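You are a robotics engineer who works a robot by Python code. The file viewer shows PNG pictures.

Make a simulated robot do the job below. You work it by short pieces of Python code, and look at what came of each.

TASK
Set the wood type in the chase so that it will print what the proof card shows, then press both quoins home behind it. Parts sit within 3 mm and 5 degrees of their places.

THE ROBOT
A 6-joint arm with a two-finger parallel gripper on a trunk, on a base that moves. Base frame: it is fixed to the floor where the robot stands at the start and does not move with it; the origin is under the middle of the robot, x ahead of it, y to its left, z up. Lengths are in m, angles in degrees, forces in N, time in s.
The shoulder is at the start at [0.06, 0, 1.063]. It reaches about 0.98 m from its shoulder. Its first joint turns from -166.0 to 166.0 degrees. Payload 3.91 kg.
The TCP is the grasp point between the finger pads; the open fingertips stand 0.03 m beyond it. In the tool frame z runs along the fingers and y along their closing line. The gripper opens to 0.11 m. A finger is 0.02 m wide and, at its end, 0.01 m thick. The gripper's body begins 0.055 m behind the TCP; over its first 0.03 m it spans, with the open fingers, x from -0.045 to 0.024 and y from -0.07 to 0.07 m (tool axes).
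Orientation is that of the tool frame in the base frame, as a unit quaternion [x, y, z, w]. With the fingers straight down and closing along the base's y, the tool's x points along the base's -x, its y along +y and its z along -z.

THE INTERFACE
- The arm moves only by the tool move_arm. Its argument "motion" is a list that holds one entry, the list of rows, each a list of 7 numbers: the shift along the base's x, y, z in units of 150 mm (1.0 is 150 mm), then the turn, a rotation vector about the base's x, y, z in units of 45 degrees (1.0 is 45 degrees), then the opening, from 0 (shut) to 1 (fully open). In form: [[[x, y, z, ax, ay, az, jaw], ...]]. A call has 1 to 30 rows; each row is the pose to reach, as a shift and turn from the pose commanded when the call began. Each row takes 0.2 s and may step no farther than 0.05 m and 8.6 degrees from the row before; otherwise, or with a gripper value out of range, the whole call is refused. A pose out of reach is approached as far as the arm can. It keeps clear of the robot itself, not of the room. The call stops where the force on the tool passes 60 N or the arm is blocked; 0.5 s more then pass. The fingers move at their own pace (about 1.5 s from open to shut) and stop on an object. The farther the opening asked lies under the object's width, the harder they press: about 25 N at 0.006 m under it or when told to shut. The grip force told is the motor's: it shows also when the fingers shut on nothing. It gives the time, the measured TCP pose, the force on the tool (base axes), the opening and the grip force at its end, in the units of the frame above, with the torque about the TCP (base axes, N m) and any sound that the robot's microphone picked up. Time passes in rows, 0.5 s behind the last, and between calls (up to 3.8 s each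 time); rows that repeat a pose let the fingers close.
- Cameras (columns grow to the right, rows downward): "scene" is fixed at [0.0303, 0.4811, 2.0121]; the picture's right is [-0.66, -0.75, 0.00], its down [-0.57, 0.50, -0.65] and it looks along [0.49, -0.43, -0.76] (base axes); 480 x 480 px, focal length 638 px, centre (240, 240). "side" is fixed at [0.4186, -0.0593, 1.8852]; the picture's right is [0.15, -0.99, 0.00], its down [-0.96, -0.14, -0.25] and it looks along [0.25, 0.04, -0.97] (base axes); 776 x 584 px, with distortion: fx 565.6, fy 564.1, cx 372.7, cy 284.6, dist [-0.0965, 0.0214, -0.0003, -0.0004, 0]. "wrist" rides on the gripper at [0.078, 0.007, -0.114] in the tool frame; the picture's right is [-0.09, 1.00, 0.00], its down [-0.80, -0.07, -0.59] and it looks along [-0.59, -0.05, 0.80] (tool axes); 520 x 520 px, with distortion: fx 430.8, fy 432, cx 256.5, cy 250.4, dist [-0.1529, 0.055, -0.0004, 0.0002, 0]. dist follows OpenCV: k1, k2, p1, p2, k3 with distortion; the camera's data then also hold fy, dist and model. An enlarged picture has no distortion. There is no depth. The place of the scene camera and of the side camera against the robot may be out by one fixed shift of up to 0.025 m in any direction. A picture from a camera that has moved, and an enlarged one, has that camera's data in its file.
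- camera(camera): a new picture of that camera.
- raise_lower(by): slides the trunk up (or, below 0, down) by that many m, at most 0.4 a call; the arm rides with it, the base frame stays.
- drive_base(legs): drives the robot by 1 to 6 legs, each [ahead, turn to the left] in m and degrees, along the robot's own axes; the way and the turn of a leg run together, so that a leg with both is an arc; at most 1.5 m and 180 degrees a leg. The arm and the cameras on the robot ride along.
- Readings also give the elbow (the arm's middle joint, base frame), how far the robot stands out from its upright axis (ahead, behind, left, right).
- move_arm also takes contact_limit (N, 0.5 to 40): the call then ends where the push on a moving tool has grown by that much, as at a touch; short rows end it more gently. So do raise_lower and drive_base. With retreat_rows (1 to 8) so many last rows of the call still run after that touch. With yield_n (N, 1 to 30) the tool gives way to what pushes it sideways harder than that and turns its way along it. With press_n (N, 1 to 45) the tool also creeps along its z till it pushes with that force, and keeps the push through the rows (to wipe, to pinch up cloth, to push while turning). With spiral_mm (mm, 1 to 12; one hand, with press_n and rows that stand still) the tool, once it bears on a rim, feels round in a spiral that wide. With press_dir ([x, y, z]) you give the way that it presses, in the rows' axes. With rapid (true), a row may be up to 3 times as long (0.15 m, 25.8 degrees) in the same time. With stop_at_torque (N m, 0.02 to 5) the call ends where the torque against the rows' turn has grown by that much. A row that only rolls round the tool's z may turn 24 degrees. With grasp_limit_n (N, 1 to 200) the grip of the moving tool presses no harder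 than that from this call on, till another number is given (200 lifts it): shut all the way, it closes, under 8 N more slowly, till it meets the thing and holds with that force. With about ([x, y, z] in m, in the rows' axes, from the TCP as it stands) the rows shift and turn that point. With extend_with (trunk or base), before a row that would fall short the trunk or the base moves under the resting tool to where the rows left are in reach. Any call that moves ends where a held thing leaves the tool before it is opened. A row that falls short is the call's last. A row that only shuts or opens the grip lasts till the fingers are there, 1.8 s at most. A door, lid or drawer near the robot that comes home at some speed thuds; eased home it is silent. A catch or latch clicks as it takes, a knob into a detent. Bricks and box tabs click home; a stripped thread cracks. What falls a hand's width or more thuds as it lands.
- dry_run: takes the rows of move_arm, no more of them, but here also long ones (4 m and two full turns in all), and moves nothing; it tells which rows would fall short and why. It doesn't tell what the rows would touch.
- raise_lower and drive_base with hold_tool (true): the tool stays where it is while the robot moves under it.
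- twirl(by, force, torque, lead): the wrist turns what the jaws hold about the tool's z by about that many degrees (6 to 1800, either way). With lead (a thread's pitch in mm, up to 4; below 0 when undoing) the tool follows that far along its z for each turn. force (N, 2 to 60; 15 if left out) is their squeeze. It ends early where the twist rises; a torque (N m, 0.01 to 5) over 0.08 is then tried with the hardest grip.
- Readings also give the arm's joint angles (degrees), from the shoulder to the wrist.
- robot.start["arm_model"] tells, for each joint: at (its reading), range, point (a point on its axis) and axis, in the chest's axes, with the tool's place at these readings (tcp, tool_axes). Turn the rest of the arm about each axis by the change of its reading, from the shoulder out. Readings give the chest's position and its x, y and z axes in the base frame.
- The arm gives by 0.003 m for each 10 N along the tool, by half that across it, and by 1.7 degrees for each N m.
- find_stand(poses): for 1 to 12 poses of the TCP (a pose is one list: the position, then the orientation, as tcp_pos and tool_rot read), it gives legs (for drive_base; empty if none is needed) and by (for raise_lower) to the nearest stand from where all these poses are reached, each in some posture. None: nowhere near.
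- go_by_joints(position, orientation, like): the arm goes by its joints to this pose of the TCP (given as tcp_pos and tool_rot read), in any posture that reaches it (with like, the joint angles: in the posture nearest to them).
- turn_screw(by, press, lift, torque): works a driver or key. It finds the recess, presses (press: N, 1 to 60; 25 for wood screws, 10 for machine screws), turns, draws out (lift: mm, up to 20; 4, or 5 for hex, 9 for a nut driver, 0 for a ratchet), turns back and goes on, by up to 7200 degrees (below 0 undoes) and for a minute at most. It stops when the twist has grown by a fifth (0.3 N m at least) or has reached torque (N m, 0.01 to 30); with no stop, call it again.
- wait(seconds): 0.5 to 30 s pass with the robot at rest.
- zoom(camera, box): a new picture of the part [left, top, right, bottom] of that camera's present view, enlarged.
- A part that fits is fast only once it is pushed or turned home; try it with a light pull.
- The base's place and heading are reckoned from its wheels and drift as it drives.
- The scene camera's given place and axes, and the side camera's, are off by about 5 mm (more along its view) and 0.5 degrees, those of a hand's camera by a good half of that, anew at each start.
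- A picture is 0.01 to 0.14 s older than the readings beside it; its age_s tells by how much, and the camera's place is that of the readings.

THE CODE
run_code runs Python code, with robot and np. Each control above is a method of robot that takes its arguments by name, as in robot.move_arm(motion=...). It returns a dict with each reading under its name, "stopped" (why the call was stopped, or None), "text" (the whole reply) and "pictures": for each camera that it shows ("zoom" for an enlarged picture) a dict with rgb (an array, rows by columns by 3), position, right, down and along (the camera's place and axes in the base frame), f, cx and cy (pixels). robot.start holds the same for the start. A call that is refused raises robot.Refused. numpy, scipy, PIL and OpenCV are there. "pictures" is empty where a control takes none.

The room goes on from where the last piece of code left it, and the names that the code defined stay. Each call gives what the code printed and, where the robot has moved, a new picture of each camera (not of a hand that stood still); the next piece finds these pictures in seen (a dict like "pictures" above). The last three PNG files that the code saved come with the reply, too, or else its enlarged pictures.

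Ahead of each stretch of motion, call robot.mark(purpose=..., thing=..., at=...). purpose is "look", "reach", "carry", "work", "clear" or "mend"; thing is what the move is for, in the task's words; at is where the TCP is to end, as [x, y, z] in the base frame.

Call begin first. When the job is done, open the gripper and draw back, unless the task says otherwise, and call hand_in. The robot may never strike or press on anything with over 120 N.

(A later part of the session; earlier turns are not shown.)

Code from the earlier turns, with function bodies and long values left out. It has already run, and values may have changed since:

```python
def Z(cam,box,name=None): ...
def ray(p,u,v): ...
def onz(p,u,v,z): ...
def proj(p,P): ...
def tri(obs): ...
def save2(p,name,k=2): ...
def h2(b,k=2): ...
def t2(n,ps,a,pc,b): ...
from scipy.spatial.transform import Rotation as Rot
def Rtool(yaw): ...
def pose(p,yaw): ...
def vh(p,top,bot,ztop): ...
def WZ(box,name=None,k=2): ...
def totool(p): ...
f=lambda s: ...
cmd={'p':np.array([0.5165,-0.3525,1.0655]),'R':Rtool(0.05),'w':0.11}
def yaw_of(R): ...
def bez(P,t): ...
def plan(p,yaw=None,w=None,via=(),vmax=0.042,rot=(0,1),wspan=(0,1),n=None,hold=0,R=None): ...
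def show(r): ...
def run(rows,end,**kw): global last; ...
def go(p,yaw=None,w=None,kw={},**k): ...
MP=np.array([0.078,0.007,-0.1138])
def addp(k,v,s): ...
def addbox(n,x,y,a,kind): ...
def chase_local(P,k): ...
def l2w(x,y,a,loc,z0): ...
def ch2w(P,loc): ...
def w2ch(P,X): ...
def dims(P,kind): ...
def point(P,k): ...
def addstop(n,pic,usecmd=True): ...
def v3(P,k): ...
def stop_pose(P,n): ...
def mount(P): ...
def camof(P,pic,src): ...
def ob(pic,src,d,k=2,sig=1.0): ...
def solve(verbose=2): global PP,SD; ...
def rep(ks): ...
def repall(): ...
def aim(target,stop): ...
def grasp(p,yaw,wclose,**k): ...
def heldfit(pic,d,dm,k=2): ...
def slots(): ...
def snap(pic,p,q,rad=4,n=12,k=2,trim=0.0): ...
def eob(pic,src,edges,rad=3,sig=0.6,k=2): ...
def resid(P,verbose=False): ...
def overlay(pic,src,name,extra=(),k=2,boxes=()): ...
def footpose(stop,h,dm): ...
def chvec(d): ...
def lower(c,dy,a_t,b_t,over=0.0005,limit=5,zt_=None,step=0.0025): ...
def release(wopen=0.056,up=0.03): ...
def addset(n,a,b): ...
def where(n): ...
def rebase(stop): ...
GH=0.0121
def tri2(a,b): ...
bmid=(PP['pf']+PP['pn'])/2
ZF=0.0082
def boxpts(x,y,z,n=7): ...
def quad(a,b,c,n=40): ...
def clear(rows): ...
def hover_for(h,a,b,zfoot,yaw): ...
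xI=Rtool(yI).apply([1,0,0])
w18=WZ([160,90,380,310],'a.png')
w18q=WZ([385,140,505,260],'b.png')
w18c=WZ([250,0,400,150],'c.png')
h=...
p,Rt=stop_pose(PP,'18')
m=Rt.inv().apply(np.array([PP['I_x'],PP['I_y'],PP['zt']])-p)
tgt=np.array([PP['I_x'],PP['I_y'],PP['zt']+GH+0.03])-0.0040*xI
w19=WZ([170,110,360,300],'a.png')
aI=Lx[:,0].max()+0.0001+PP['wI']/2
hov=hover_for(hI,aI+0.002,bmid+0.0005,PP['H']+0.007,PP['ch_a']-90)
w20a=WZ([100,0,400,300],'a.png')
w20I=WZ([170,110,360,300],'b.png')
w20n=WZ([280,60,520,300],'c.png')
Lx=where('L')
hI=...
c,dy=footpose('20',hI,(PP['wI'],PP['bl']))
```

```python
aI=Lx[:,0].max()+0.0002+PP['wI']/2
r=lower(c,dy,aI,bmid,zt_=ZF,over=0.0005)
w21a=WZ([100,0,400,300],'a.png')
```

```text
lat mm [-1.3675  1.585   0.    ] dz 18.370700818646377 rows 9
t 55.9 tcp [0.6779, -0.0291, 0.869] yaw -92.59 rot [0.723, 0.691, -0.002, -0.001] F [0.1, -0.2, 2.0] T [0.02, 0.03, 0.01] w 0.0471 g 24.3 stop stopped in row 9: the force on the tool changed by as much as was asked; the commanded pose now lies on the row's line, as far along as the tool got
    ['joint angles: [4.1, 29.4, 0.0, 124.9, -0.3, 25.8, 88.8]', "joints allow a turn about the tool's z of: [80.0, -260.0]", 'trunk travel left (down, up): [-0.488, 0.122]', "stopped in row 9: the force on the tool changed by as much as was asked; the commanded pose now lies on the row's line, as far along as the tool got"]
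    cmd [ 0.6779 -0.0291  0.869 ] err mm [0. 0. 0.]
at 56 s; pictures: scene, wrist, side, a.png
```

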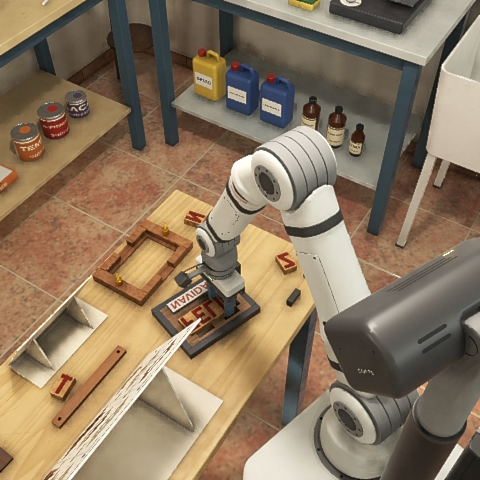

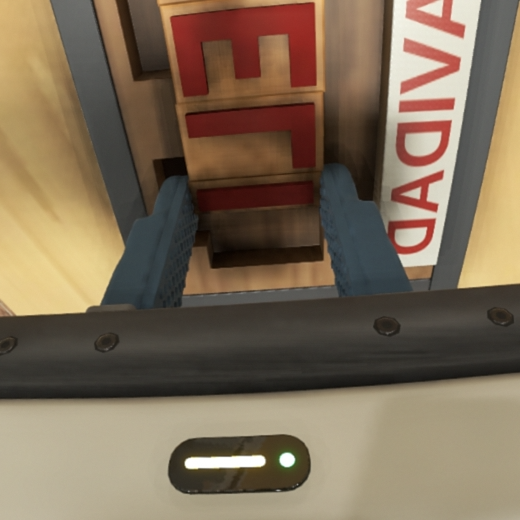

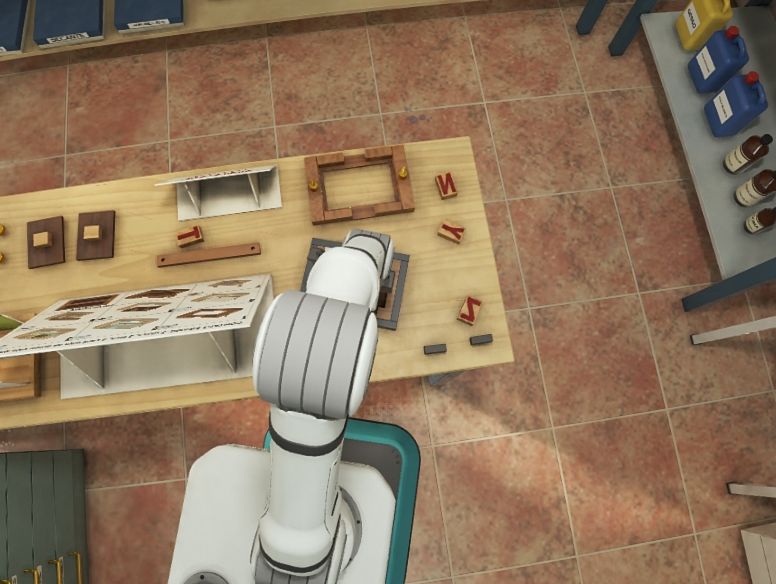

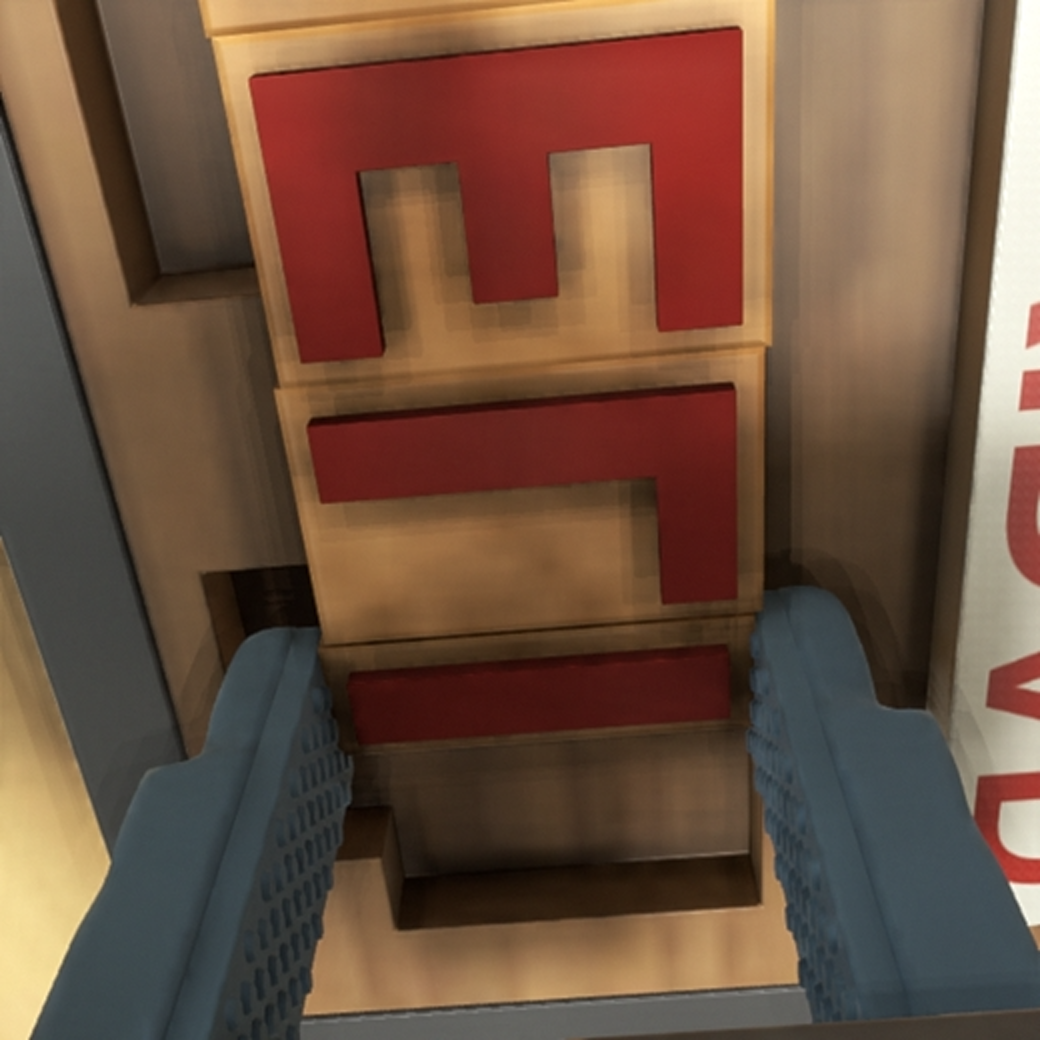

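```python
addstop('21',w21a,False)
ob(w21a,'21',{'q1R':(131,305),'q2L':(201,573),'sL1':(274,390),'sL2':(766,347),'sL3':(764,611),'sE3':(772,344),'sE1':(212,38),'pFR':(763,905),'pNR':(396,930),'q2Rt':(381,857),'pFR_':(751,852)})
eob(w21a,'21',{('NL','NR'):((5,550),(108,850)),('q1L','q1R'):((63,20),(126,290))})
solve(2.5);Lx=where('L')
c,dy=footpose('21',hI,(PP['wI'],PP['bl']))
```

```text
cost 167.7 n 996
3 {'FR_': (-0.1, 2.8)}
6 {'mL_': (1.5, -2.6)}
edge 6 pFL_ pFR_ [1.685  0.8164]
L a -6.99..20.84 b -38.16..9.78 top 27.32 yaw -0.09
foot corners in chase mm
 [[ 21.3122 -39.2034   8.3179]
 [ 21.4826   8.6953   8.2634]
 [ 35.2084   8.6464   8.1989]
 [ 35.0381 -39.2523   8.2534]] 
 centre [ 28.2603 -15.2785   8.2584] yaw off -0.2 | pocket a ±67.76 b -38.59..10.57 rim 18.47 floor 6.10
at 56 s; pictures: none, as the robot has not moved
```

```python
d=chvec((-0.0006,0.0013,0.0003))
rows=[[float(x) for x in list(d*f/0.15)+[0,0,0.1*f/45,cmd['w']/0.11]] for f in(0.5,1.0)]
r=run(rows,dict(p=cmd['p']+d,R=Rot.from_euler('z',0.1,degrees=True)*cmd['R'],w=cmd['w']))
w22a=WZ([100,0,400,300],'a.png')
```

```text
t 56.6 tcp [0.6776, -0.0289, 0.8712] yaw -91.94 rot [0.719, 0.695, -0.001, 0.0] F [0.3, -0.3, 0.4] T [-0.05, 0.04, -0.01] w 0.0471 g 24.2 stop None
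    ['joint angles: [4.0, 29.4, 0.0, 124.7, -0.4, 26.0, 88.5]', "joints allow a turn about the tool's z of: [80.0, -260.0]", 'trunk travel left (down, up): [-0.488, 0.122]']
    cmd [ 0.6792 -0.0286  0.8693] err mm [-1.6234 -0.3465  1.9   ]
at 57 s; pictures: scene, wrist, side, a.png
```

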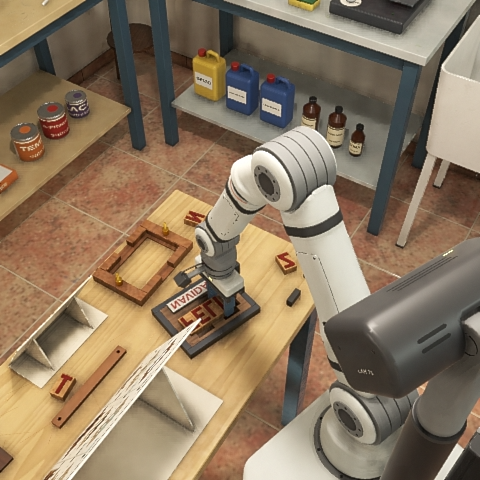

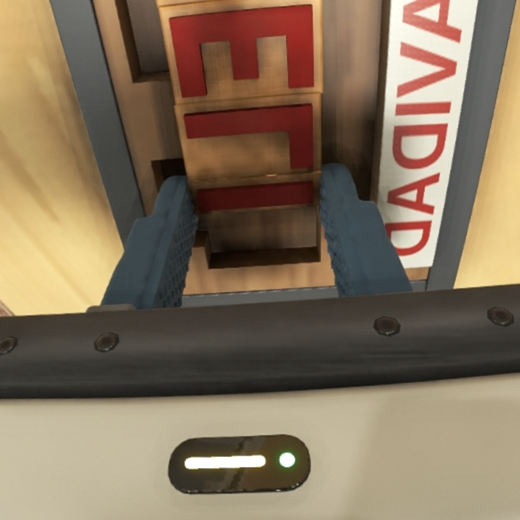

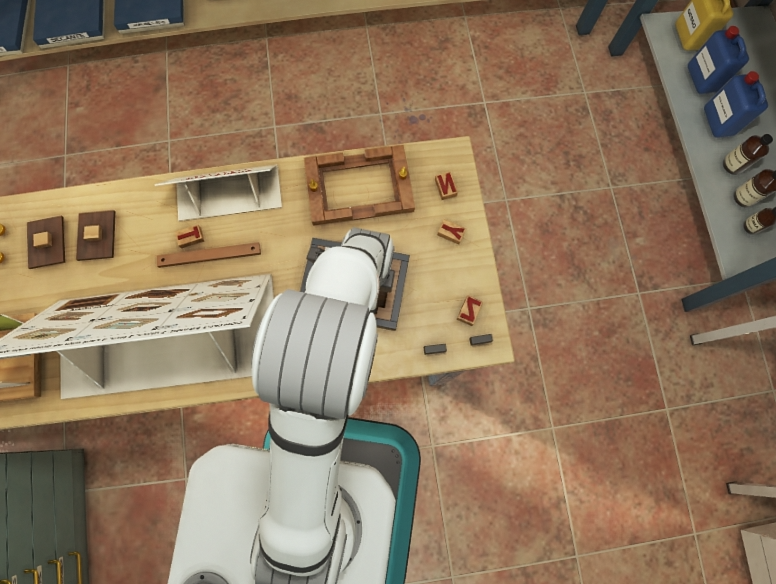

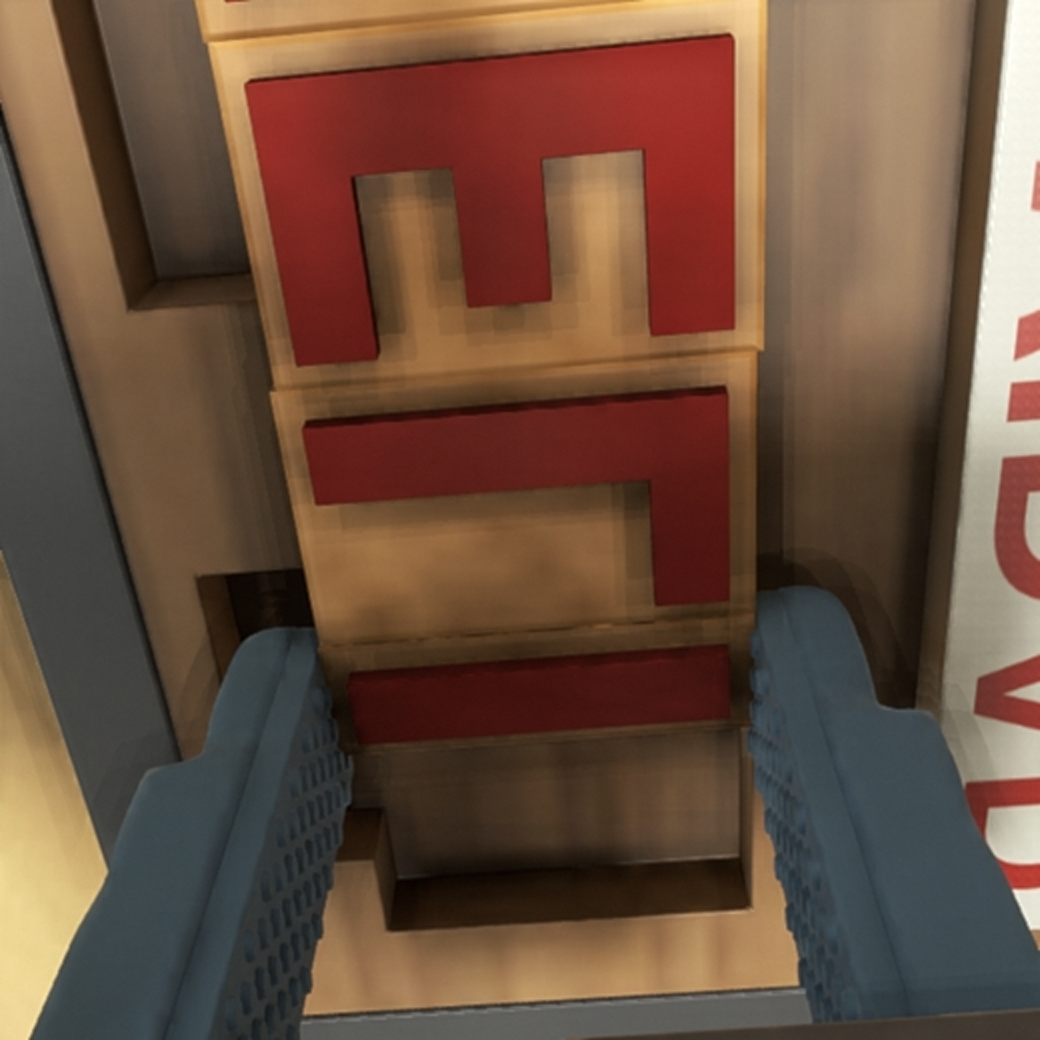

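```python
robot.mark(purpose="clear",thing="wood type I",at=(cmd['p']+[0,0,0.03]).tolist())
r=release()
w23a=WZ([100,0,400,300],'a.png');w23n=WZ([280,60,520,300],'b.png')
cmd['p']=(np.array(r['tcp_pos'])+w23a['position']-Rot.from_quat(r['tool_rot']).apply(MP)+cmd['p'])/3
yZ=PP['Z_a']-90
tgt=np.array([PP['Z_x'],PP['Z_y'],0.886])
robot.mark(purpose="reach",thing="wood type Z",at=[tgt[0],tgt[1],0.862])
r=go(tgt,yZ,0.064,via=[cmd['p']+[0,0,0.02],tgt+[0,0,0.045]],vmax=0.034)
w24=WZ([160,90,380,310],'c.png')
```

```text
t 58.1 tcp [0.6779, -0.0279, 0.9014] yaw -91.94 rot [0.719, 0.695, -0.001, 0.001] F [0.5, 0.0, -0.8] T [0.06, 0.01, -0.02] w 0.056 g 0.0 stop None
    ['joint angles: [3.9, 25.6, 0.0, 124.2, -0.3, 30.3, 88.4]', "joints allow a turn about the tool's z of: [80.0, -260.0]", 'trunk travel left (down, up): [-0.488, 0.122]']
    cmd [ 0.6792 -0.0286  0.8993] err mm [-1.3234  0.6535  2.1   ]
t 60.2 tcp [0.6715, -0.227, 0.8861] yaw -106.01 rot [0.799, 0.602, 0.003, 0.0] F [0.3, 0.4, -0.3] T [0.01, 0.04, -0.01] w 0.0642 g 0.0 stop None
    ['joint angles: [28.8, 32.0, 0.0, 115.5, 0.5, 32.4, 76.8]', "joints allow a turn about the tool's z of: [90.0, -250.0]", 'trunk travel left (down, up): [-0.488, 0.122]']
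    cmd [ 0.673  -0.2253  0.886 ] err mm [-1.4744 -1.7312  0.1   ]
at 60 s; pictures: scene, wrist, side, a.png, b.png, c.png
```

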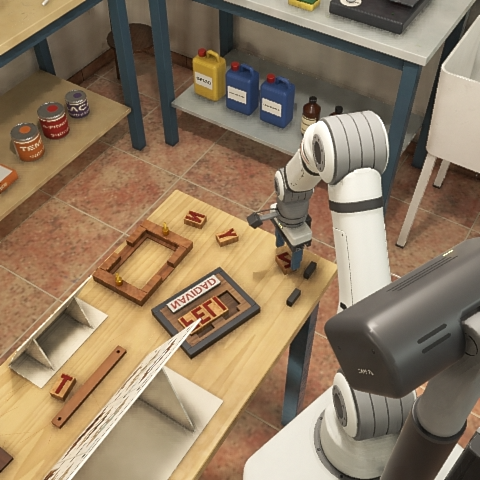

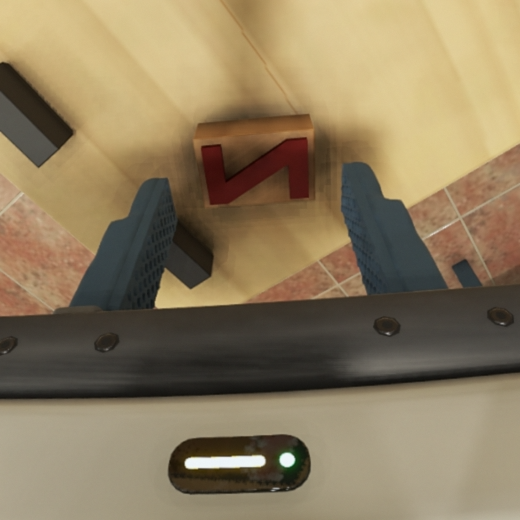

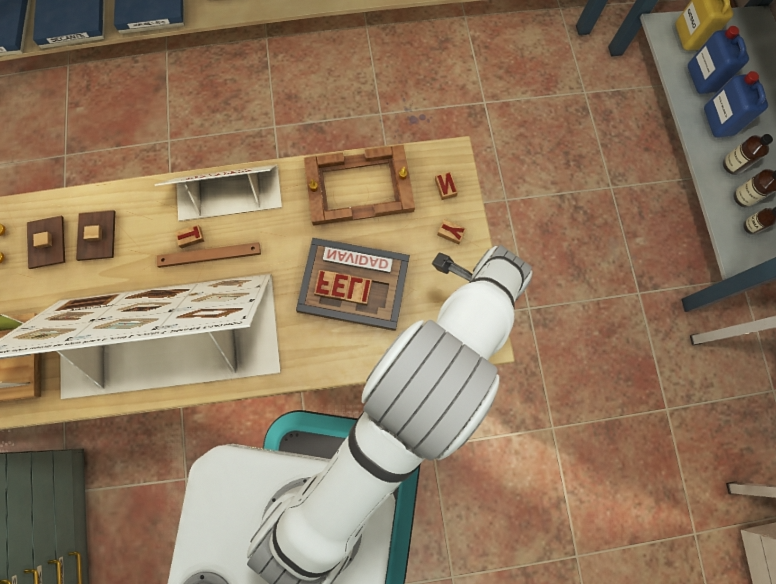

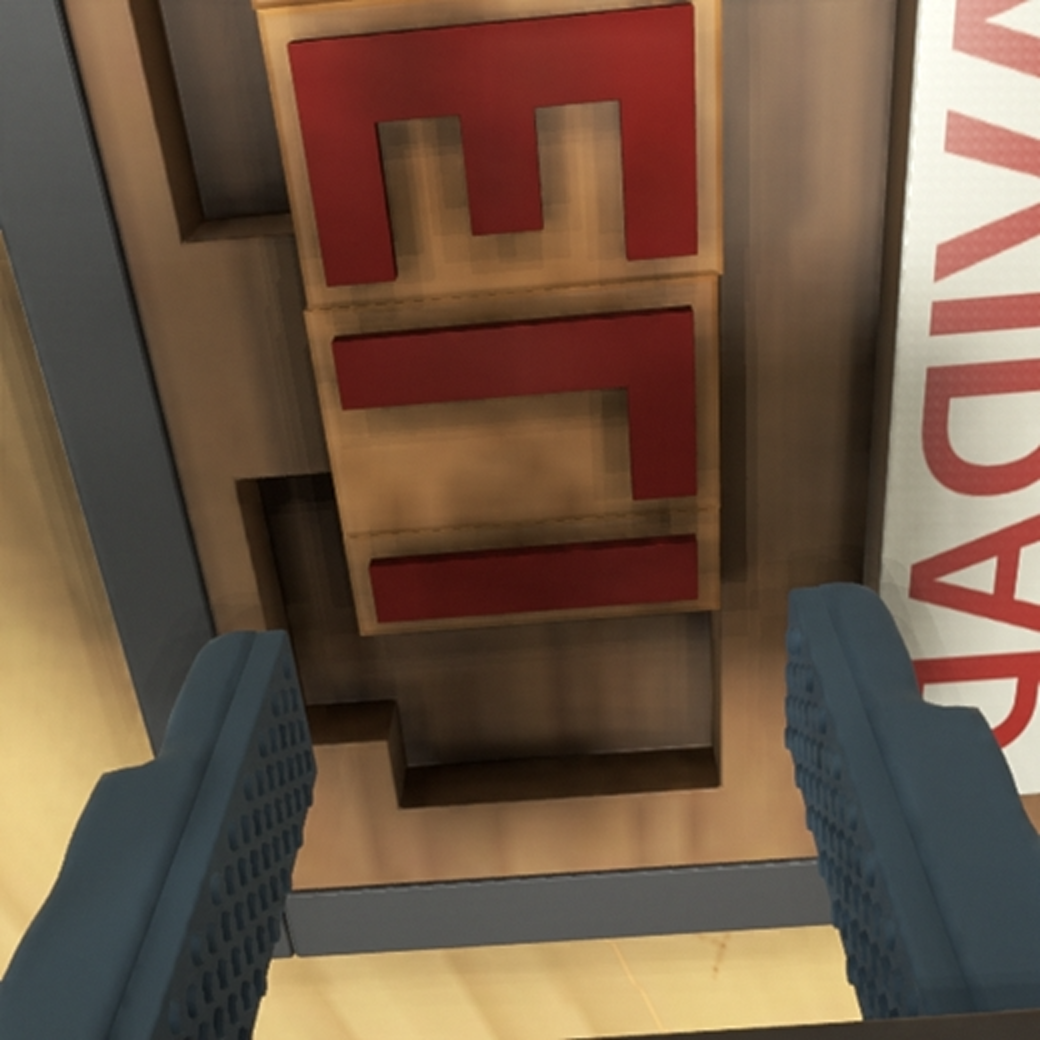

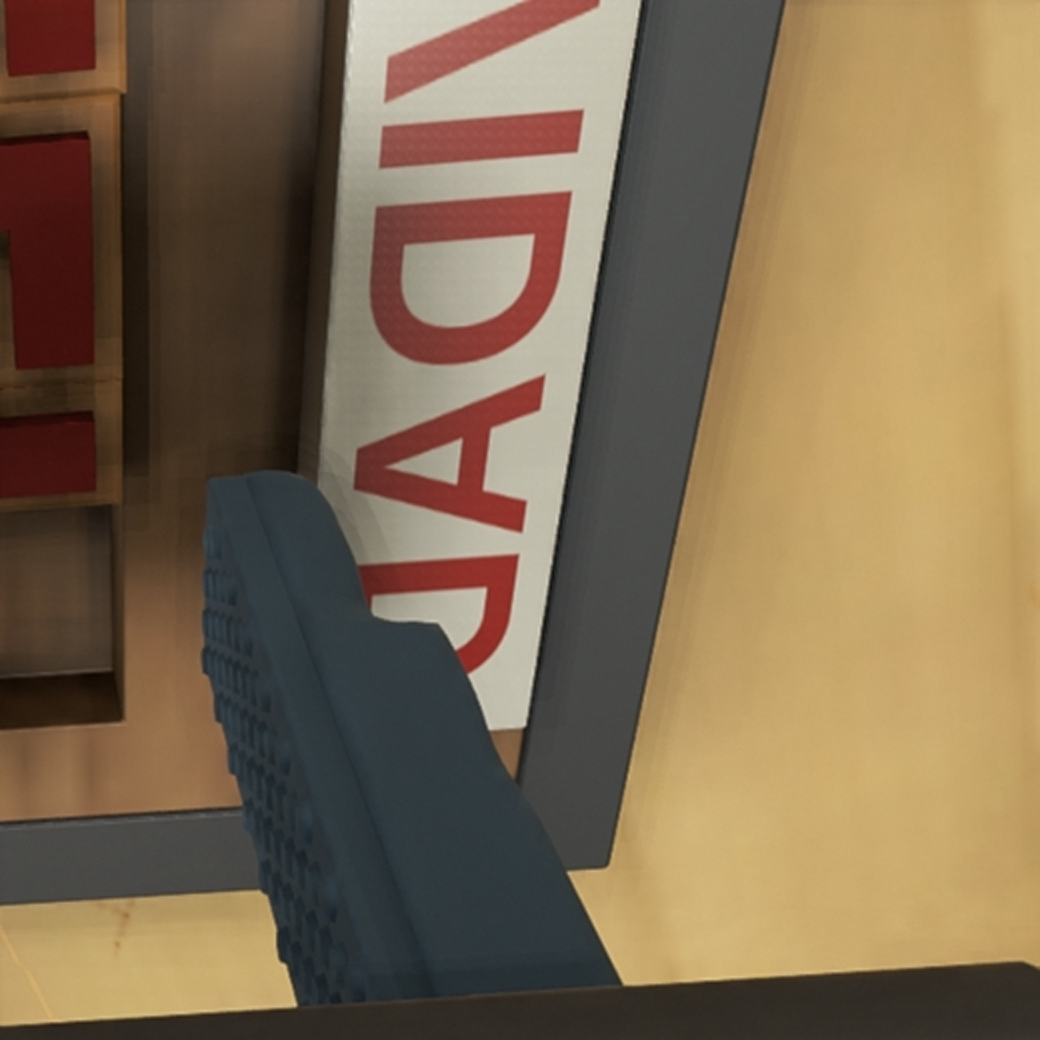

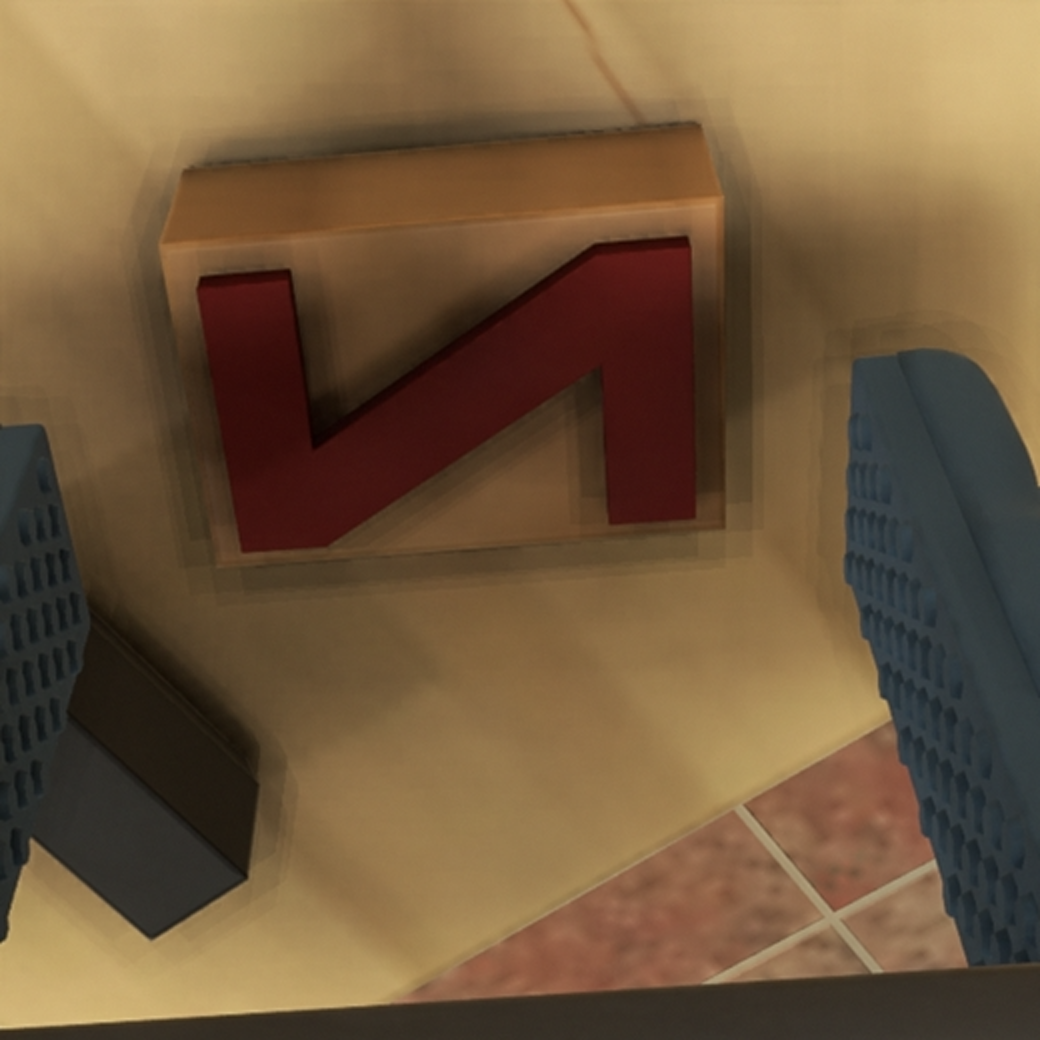

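```python
addset('I',aI,bmid);addstop('23',w23a,False)
ob(w23a,'23',{'q1R':(182,242),'q2L':(235,480),'sL1':(303,312),'sI1':(345,536),'sI2':(720,507),'sI3':(720,609),'sI4':(361,636),'pFR':(722,786),'pNR':(398,809),'q2Rt':(386,740),'pFR_':(713,746)})
ob(w23n,'23',{'FR':(609,866),'nFR':(526,728)})
eob(w23n,'23',{('FL','FR'):((781,20),(613,850)),('nFL','nFR'):((638,20),(528,710))})
eob(w23a,'23',{('NL','NR'):((5,250),(150,735)),('NR','FR'):((310,956),(820,926))})
addstop('24',w24,False)
ob(w24,'24',{'Z4':(160,245),'Z1':(724,194),'Z2':(726,527),'Z3':(217,568),'Z4_':(184,170),'Z1_':(701,125),'Qb2':(248,878),'Qb3':(151,940)})
solve(2.5);rep(['pl','wZ','wI','bl','bh','zt','Z_x','Z_y','Z_a']);Ix=where('I');print('gap',(PP['pl']/2-Ix[:,0].max())*1000)
h=heldfit(w24,{'A':(160,245),'B':(724,194),'C':(726,527),'D':(217,568),'A_':(184,170),'B_':(701,125)},(PP['wZ'],PP['bl'],PP['bh']))
p,Rt=stop_pose(PP,'24');m=Rt.inv().apply(np.array([PP['Z_x'],PP['Z_y'],PP['zt']])-p);print('model foot in tool',m*1000,yaw_of(Rt))
cz=camof(PP,w24,'24');ctr=np.array([PP['Z_x'],PP['Z_y'],0])
for uv in((198,289),(291,280),(312,459),(594,254),(691,248),(696,518),(609,524),(601,365),(329,545),(242,552)):
    print(Rt.inv().apply(onz(cz,*h2(uv),PP['zt']+PP['bh']+0.0023)-ctr)[:2]*1000)
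```

```text
cost 178.2 n 1074
3 {'FR_': (-0.1, 2.8)}
6 {'mL_': (1.6, -2.6)}
edge 6 pFL_ pFR_ [1.6889 0.8261]
pl=135.53±0.21  wZ=31.82±0.15  wI=13.80±0.12  bl=47.91±0.08  bh=18.41±0.14  zt=820.41±0.47  Z_x=672.92±0.27  Z_y=-225.35±0.30  Z_a=-15.93±0.14
I a 20.23..34.03 b -38.07..9.84 top 26.77 yaw -0.00
gap 33.738058241121934
held foot centre mm [ 1.4188  0.0868 64.6741] rot [ 0.348  -0.578   0.0368] res 0.71
model foot in tool [ 1.391   0.119  64.9795] -105.98620654892649
[ 16.4182 -18.0671]
[ 16.5151 -10.0567]
[ -0.4654 -10.4945]
[16.5353 15.7242]
[16.3377 23.888 ]
[-9.5933 23.877 ]
[-9.5104 15.8824]
[ 6.3695 15.8584]
[ -9.4198 -10.0855]
[ -9.4416 -18.2357]
at 60 s; pictures: none, as the robot has not moved
```

```python
rebase('24')
tgt=np.array([PP['Z_x'],PP['Z_y'],PP['zt']+GH+0.03])
robot.mark(purpose="reach",thing="wood type Z",at=tgt.tolist())
r=grasp(tgt,yaw_of(cmd['R'])+PP['Z_a']-90-yaw_of(Rt),0.040)
w25=WZ([170,110,360,300],'a.png')
```

```text
t 62.8 tcp [0.6733, -0.2255, 0.8648] yaw -105.94 rot [0.798, 0.602, 0.002, 0.0] F [1.4, -0.3, -1.3] T [0.0, -0.01, 0.0] w 0.0469 g 24.8 stop None
    ['mean force: [-0.05, -0.02, 0.06]', 'joint angles: [28.5, 34.5, 0.0, 115.7, 0.4, 29.7, 77.2]', "joints allow a turn about the tool's z of: [90.0, -250.0]", 'trunk travel left (down, up): [-0.488, 0.122]']
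    cmd [ 0.6729 -0.2254  0.8625] err mm [ 0.3827 -0.1464  2.2858]
at 63 s; pictures: scene, wrist, side, a.png
```

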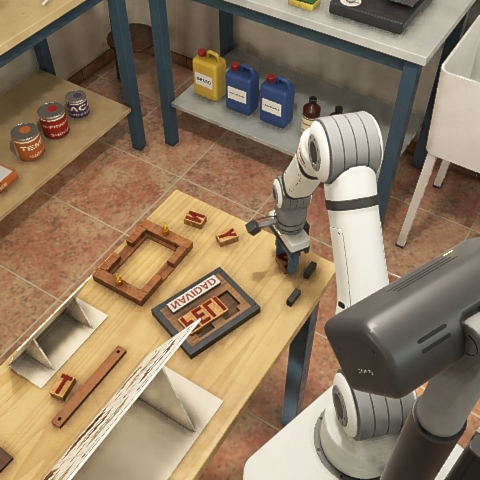

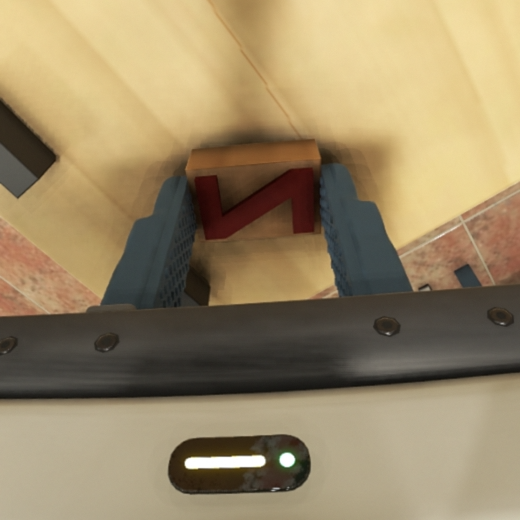

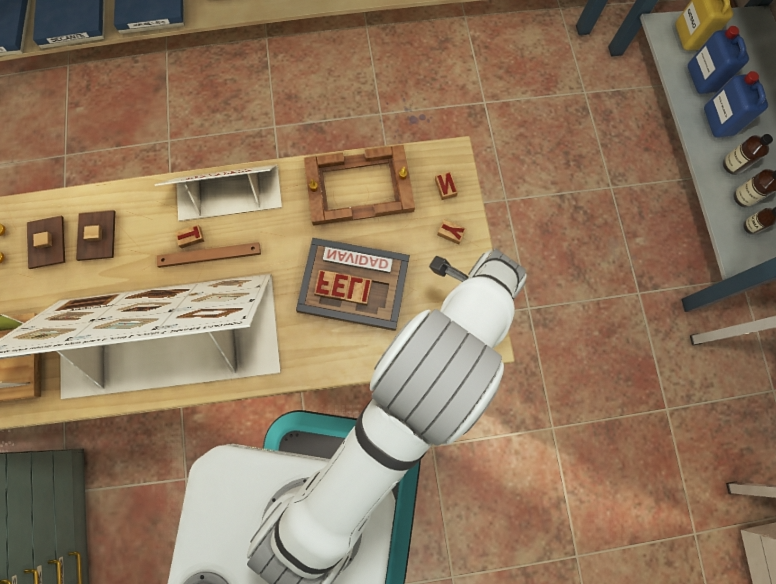

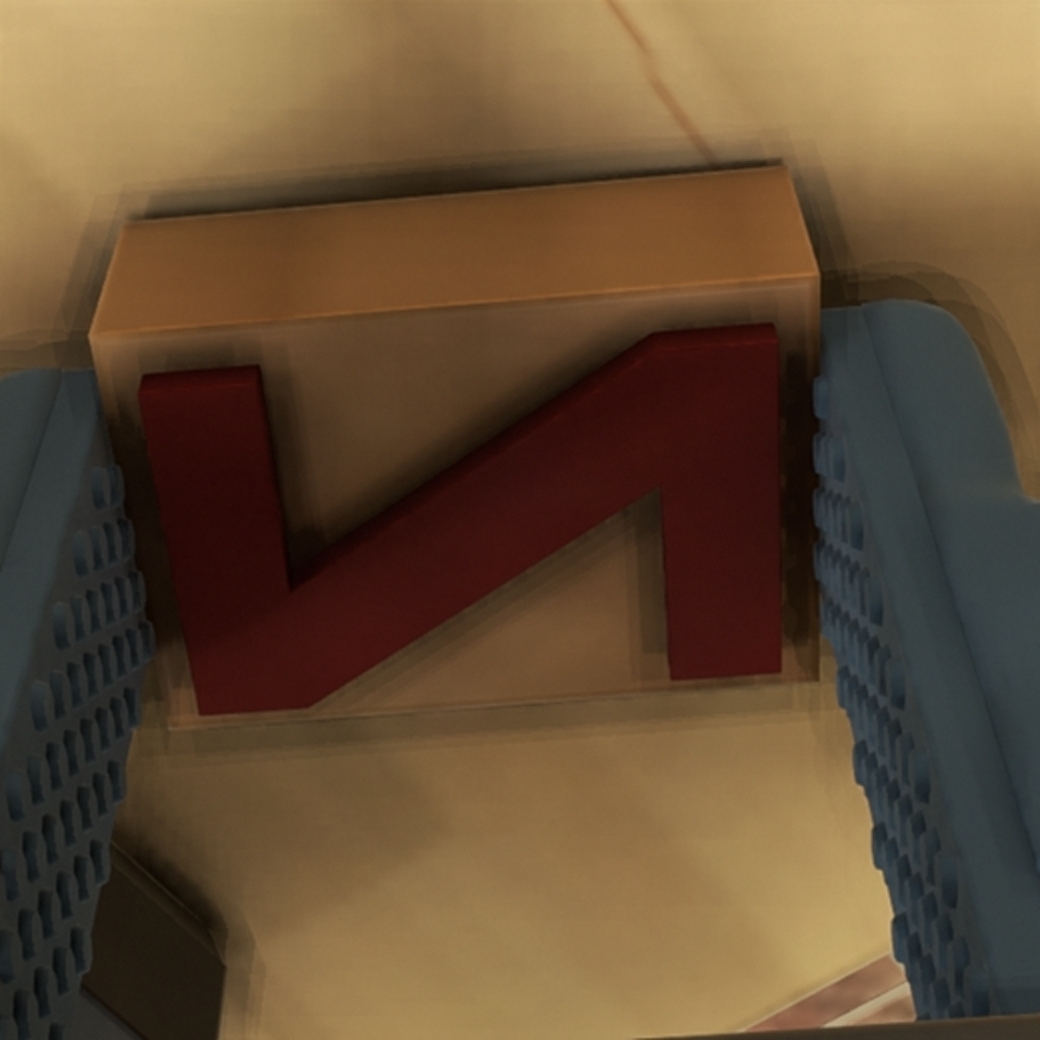

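```python
hZ=heldfit(w25,{'A':(89,336),'B':(819,272),'C':(819,681),'D':(169,731),'A_':(124,223),'B_':(787,165)},(PP['wZ'],PP['bl'],PP['bh']))
aZ=(Ix[:,0].max()+PP['pl']/2)/2
hov=hover_for(hZ,aZ+0.0012,bmid+0.0003,PP['H']+0.008,PP['ch_a']-90)
robot.mark(purpose="carry",thing="wood type Z",at=(hov-[0,0,0.018]).tolist())
r=go(hov,PP['ch_a']-90,via=[cmd['p']+[0,0,0.08],hov+[0,0,0.045]],rot=(0.1,0.9),vmax=0.03)
w26a=WZ([100,0,400,300],'a.png');w26Z=WZ([170,110,360,300],'b.png');w26n=WZ([280,60,520,300],'c.png')
```

```text
held foot centre mm [-0.9408 -0.117  42.266 ] rot [ 0.2047 -0.3066 -0.1427] res 0.77
t 65.2 tcp [0.6786, -0.0498, 0.8912] yaw -92.11 rot [0.72, 0.694, -0.001, -0.001] F [-0.2, 0.5, 0.5] T [-0.03, 0.0, 0.04] w 0.0469 g 25.0 stop None
    ['joint angles: [6.8, 27.0, 0.0, 124.2, 0.0, 28.9, 85.5]', "joints allow a turn about the tool's z of: [80.0, -250.0]", 'trunk travel left (down, up): [-0.488, 0.122]']
    cmd [ 0.6776 -0.0494  0.8891] err mm [ 0.9636 -0.3568  2.0951]
at 65 s; pictures: scene, wrist, side, a.png, b.png, c.png
```

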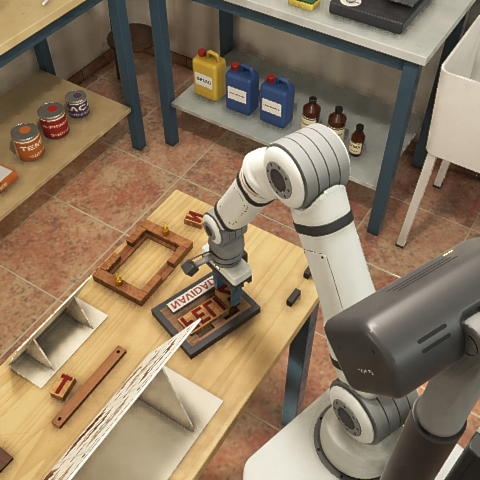

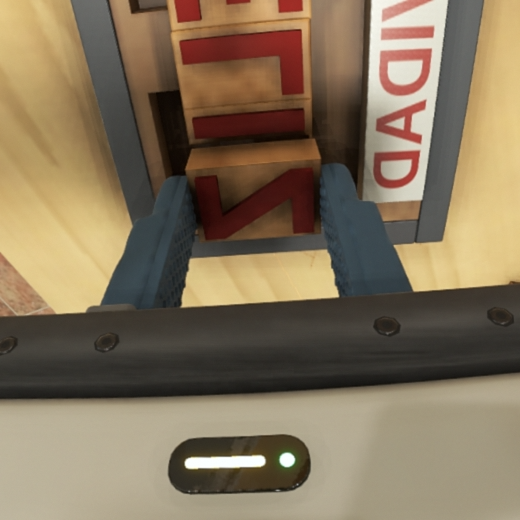

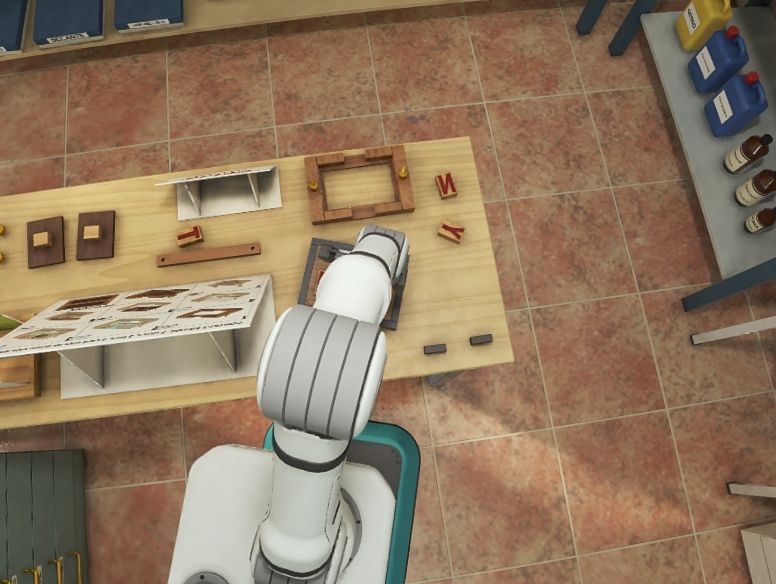

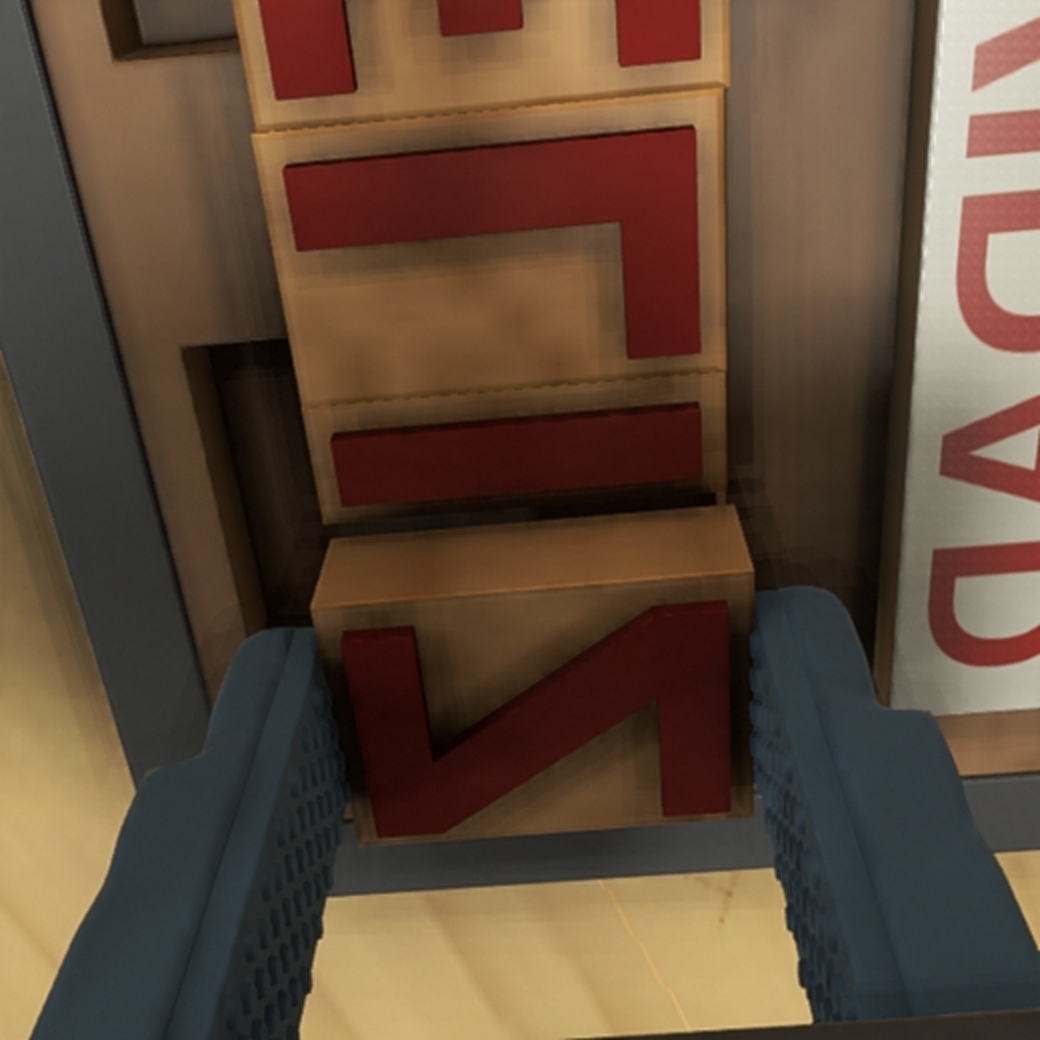

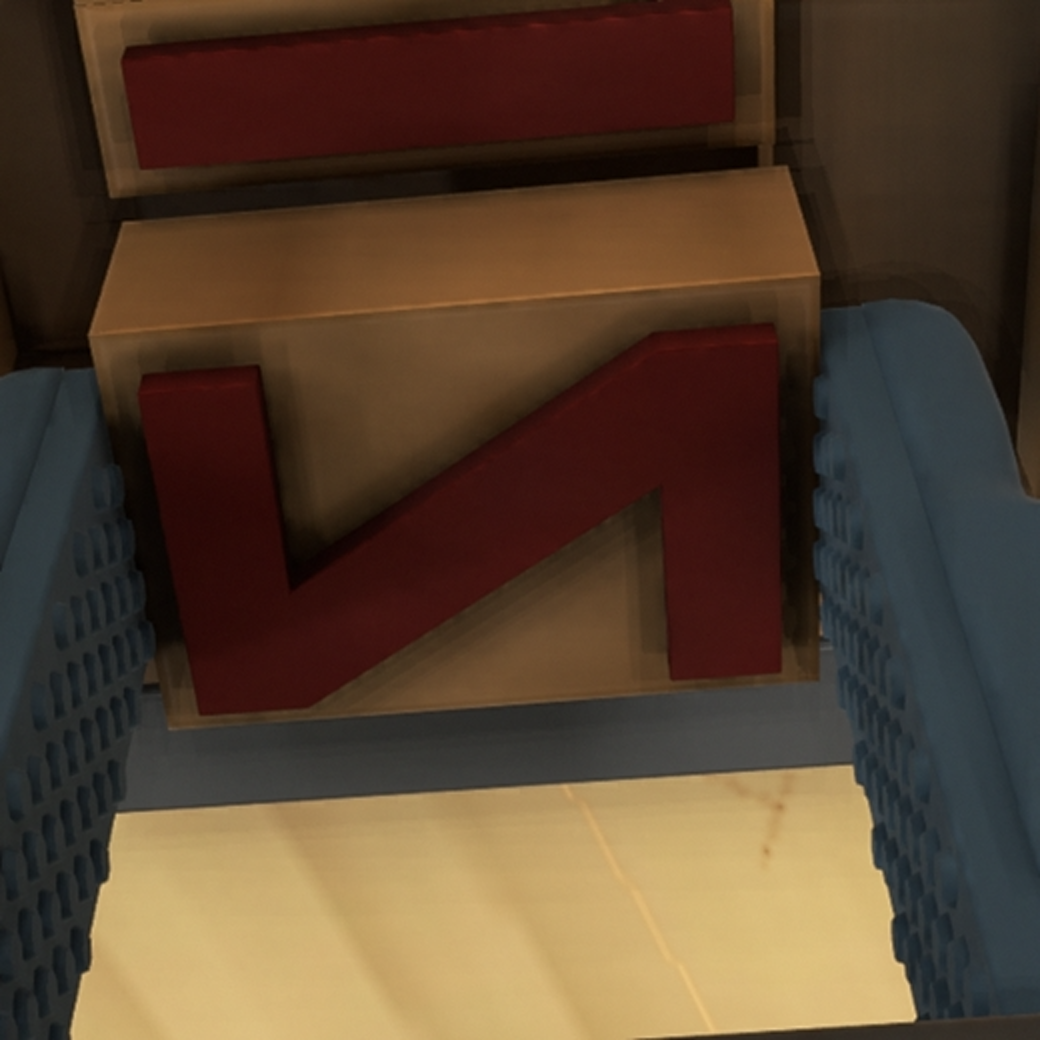

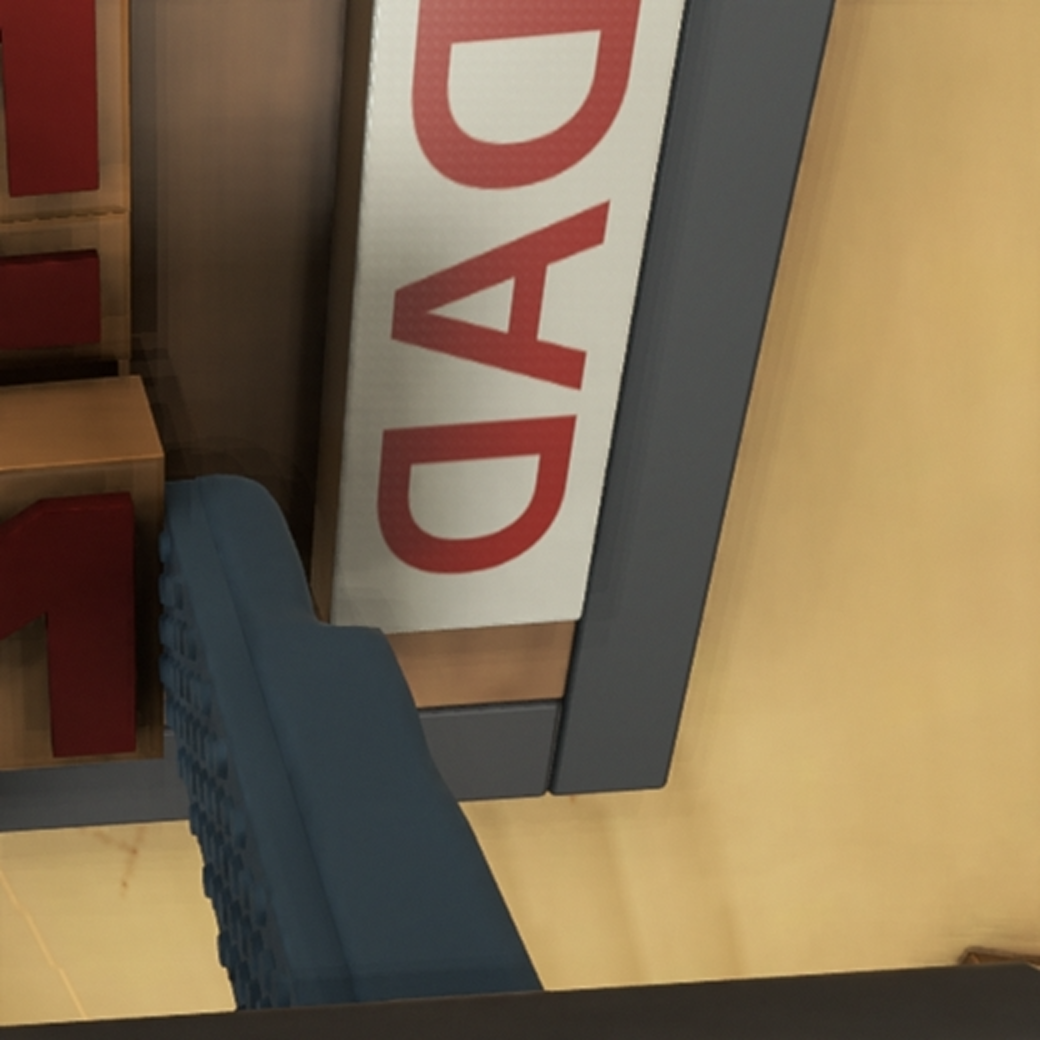

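```python
addstop('26',w26a,False)
ob(w26a,'26',{'q1R':(112,61),'q2L':(181,347),'sI1':(303,408),'sI2':(726,370),'sI4':(324,525)})
ob(w26Z,'26',{'sI3':(775,143),'sI4':(109,198)})
ob(w26n,'26',{'FR':(666,787),'nFR':(582,618)})
eob(w26n,'26',{('FL','FR'):((831,20),(670,770)),('nFL','nFR'):((683,20),(584,600))})
eob(w26a,'26',{('NL','NR'):((5,370),(130,775))})
eob(w26Z,'26',{('NR','FR'):((135,812),(840,765))})
solve(2.5);Ix=where('I');rep(['pl','wI','wZ'])
hZ=heldfit(w26Z,{'A':(89,336),'B':(820,273),'C':(819,680),'D':(169,730),'A_':(123,223),'B_':(788,166)},(PP['wZ'],PP['bl'],PP['bh']))
c,dy=footpose('26',hZ,(PP['wZ'],PP['bl']))
```

```text
cost 182.3 n 1112
3 {'FR_': (-0.1, 2.9)}
6 {'mL_': (1.6, -2.6)}
edge 6 pFL_ pFR_ [1.6977 0.8178]
I a 20.05..33.97 b -38.10..9.82 top 27.02 yaw 0.10
pl=135.52±0.21  wI=13.84±0.10  wZ=31.82±0.15
held foot centre mm [-0.8855 -0.1316 42.2423] rot [ 0.3006 -0.1185 -0.04  ] res 0.5
foot corners in chase mm
 [[ 35.5015 -37.3055  28.2279]
 [ 35.3163  10.5974  27.9146]
 [ 67.1404  10.7205  27.9408]
 [ 67.3256 -37.1823  28.2541]] 
 centre [ 51.321  -13.2925  28.0844] yaw off 0.22 | pocket a ±67.76 b -38.61..10.56 rim 18.42 floor 6.06
at 65 s; pictures: none, as the robot has not moved
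```

```python
bmid=(PP['pf']+PP['pn'])/2
aZ=(Ix[:,0].max()+PP['pl']/2)/2
r=lower(c,dy,aZ-0.0001,bmid+0.0001,zt_=ZF,over=0.0003,limit=7)
w27a=WZ([100,0,400,300],'a.png')
```

```text
lat mm [-0.6052  0.5821  0.    ] dz 20.184353505638317 rows 9
t 67.8 tcp [0.6782, -0.0473, 0.8711] yaw -92.68 rot [0.723, 0.69, 0.0, 0.0] F [-0.7, -0.1, 0.3] T [0.04, -0.01, -0.03] w 0.0469 g 24.5 stop stopped in row 9: the force on the tool changed by as much as was asked; the commanded pose now lies on the row's line, as far along as the tool got
    ['joint angles: [6.7, 29.5, 0.0, 124.5, 0.0, 26.0, 86.1]', "joints allow a turn about the tool's z of: [80.0, -260.0]", 'trunk travel left (down, up): [-0.488, 0.122]', "stopped in row 9: the force on the tool changed by as much as was asked; the commanded pose now lies on the row's line, as far along as the tool got"]
    cmd [ 0.6782 -0.0473  0.8711] err mm [0. 0. 0.]
at 68 s; pictures: scene, wrist, side, a.png
```

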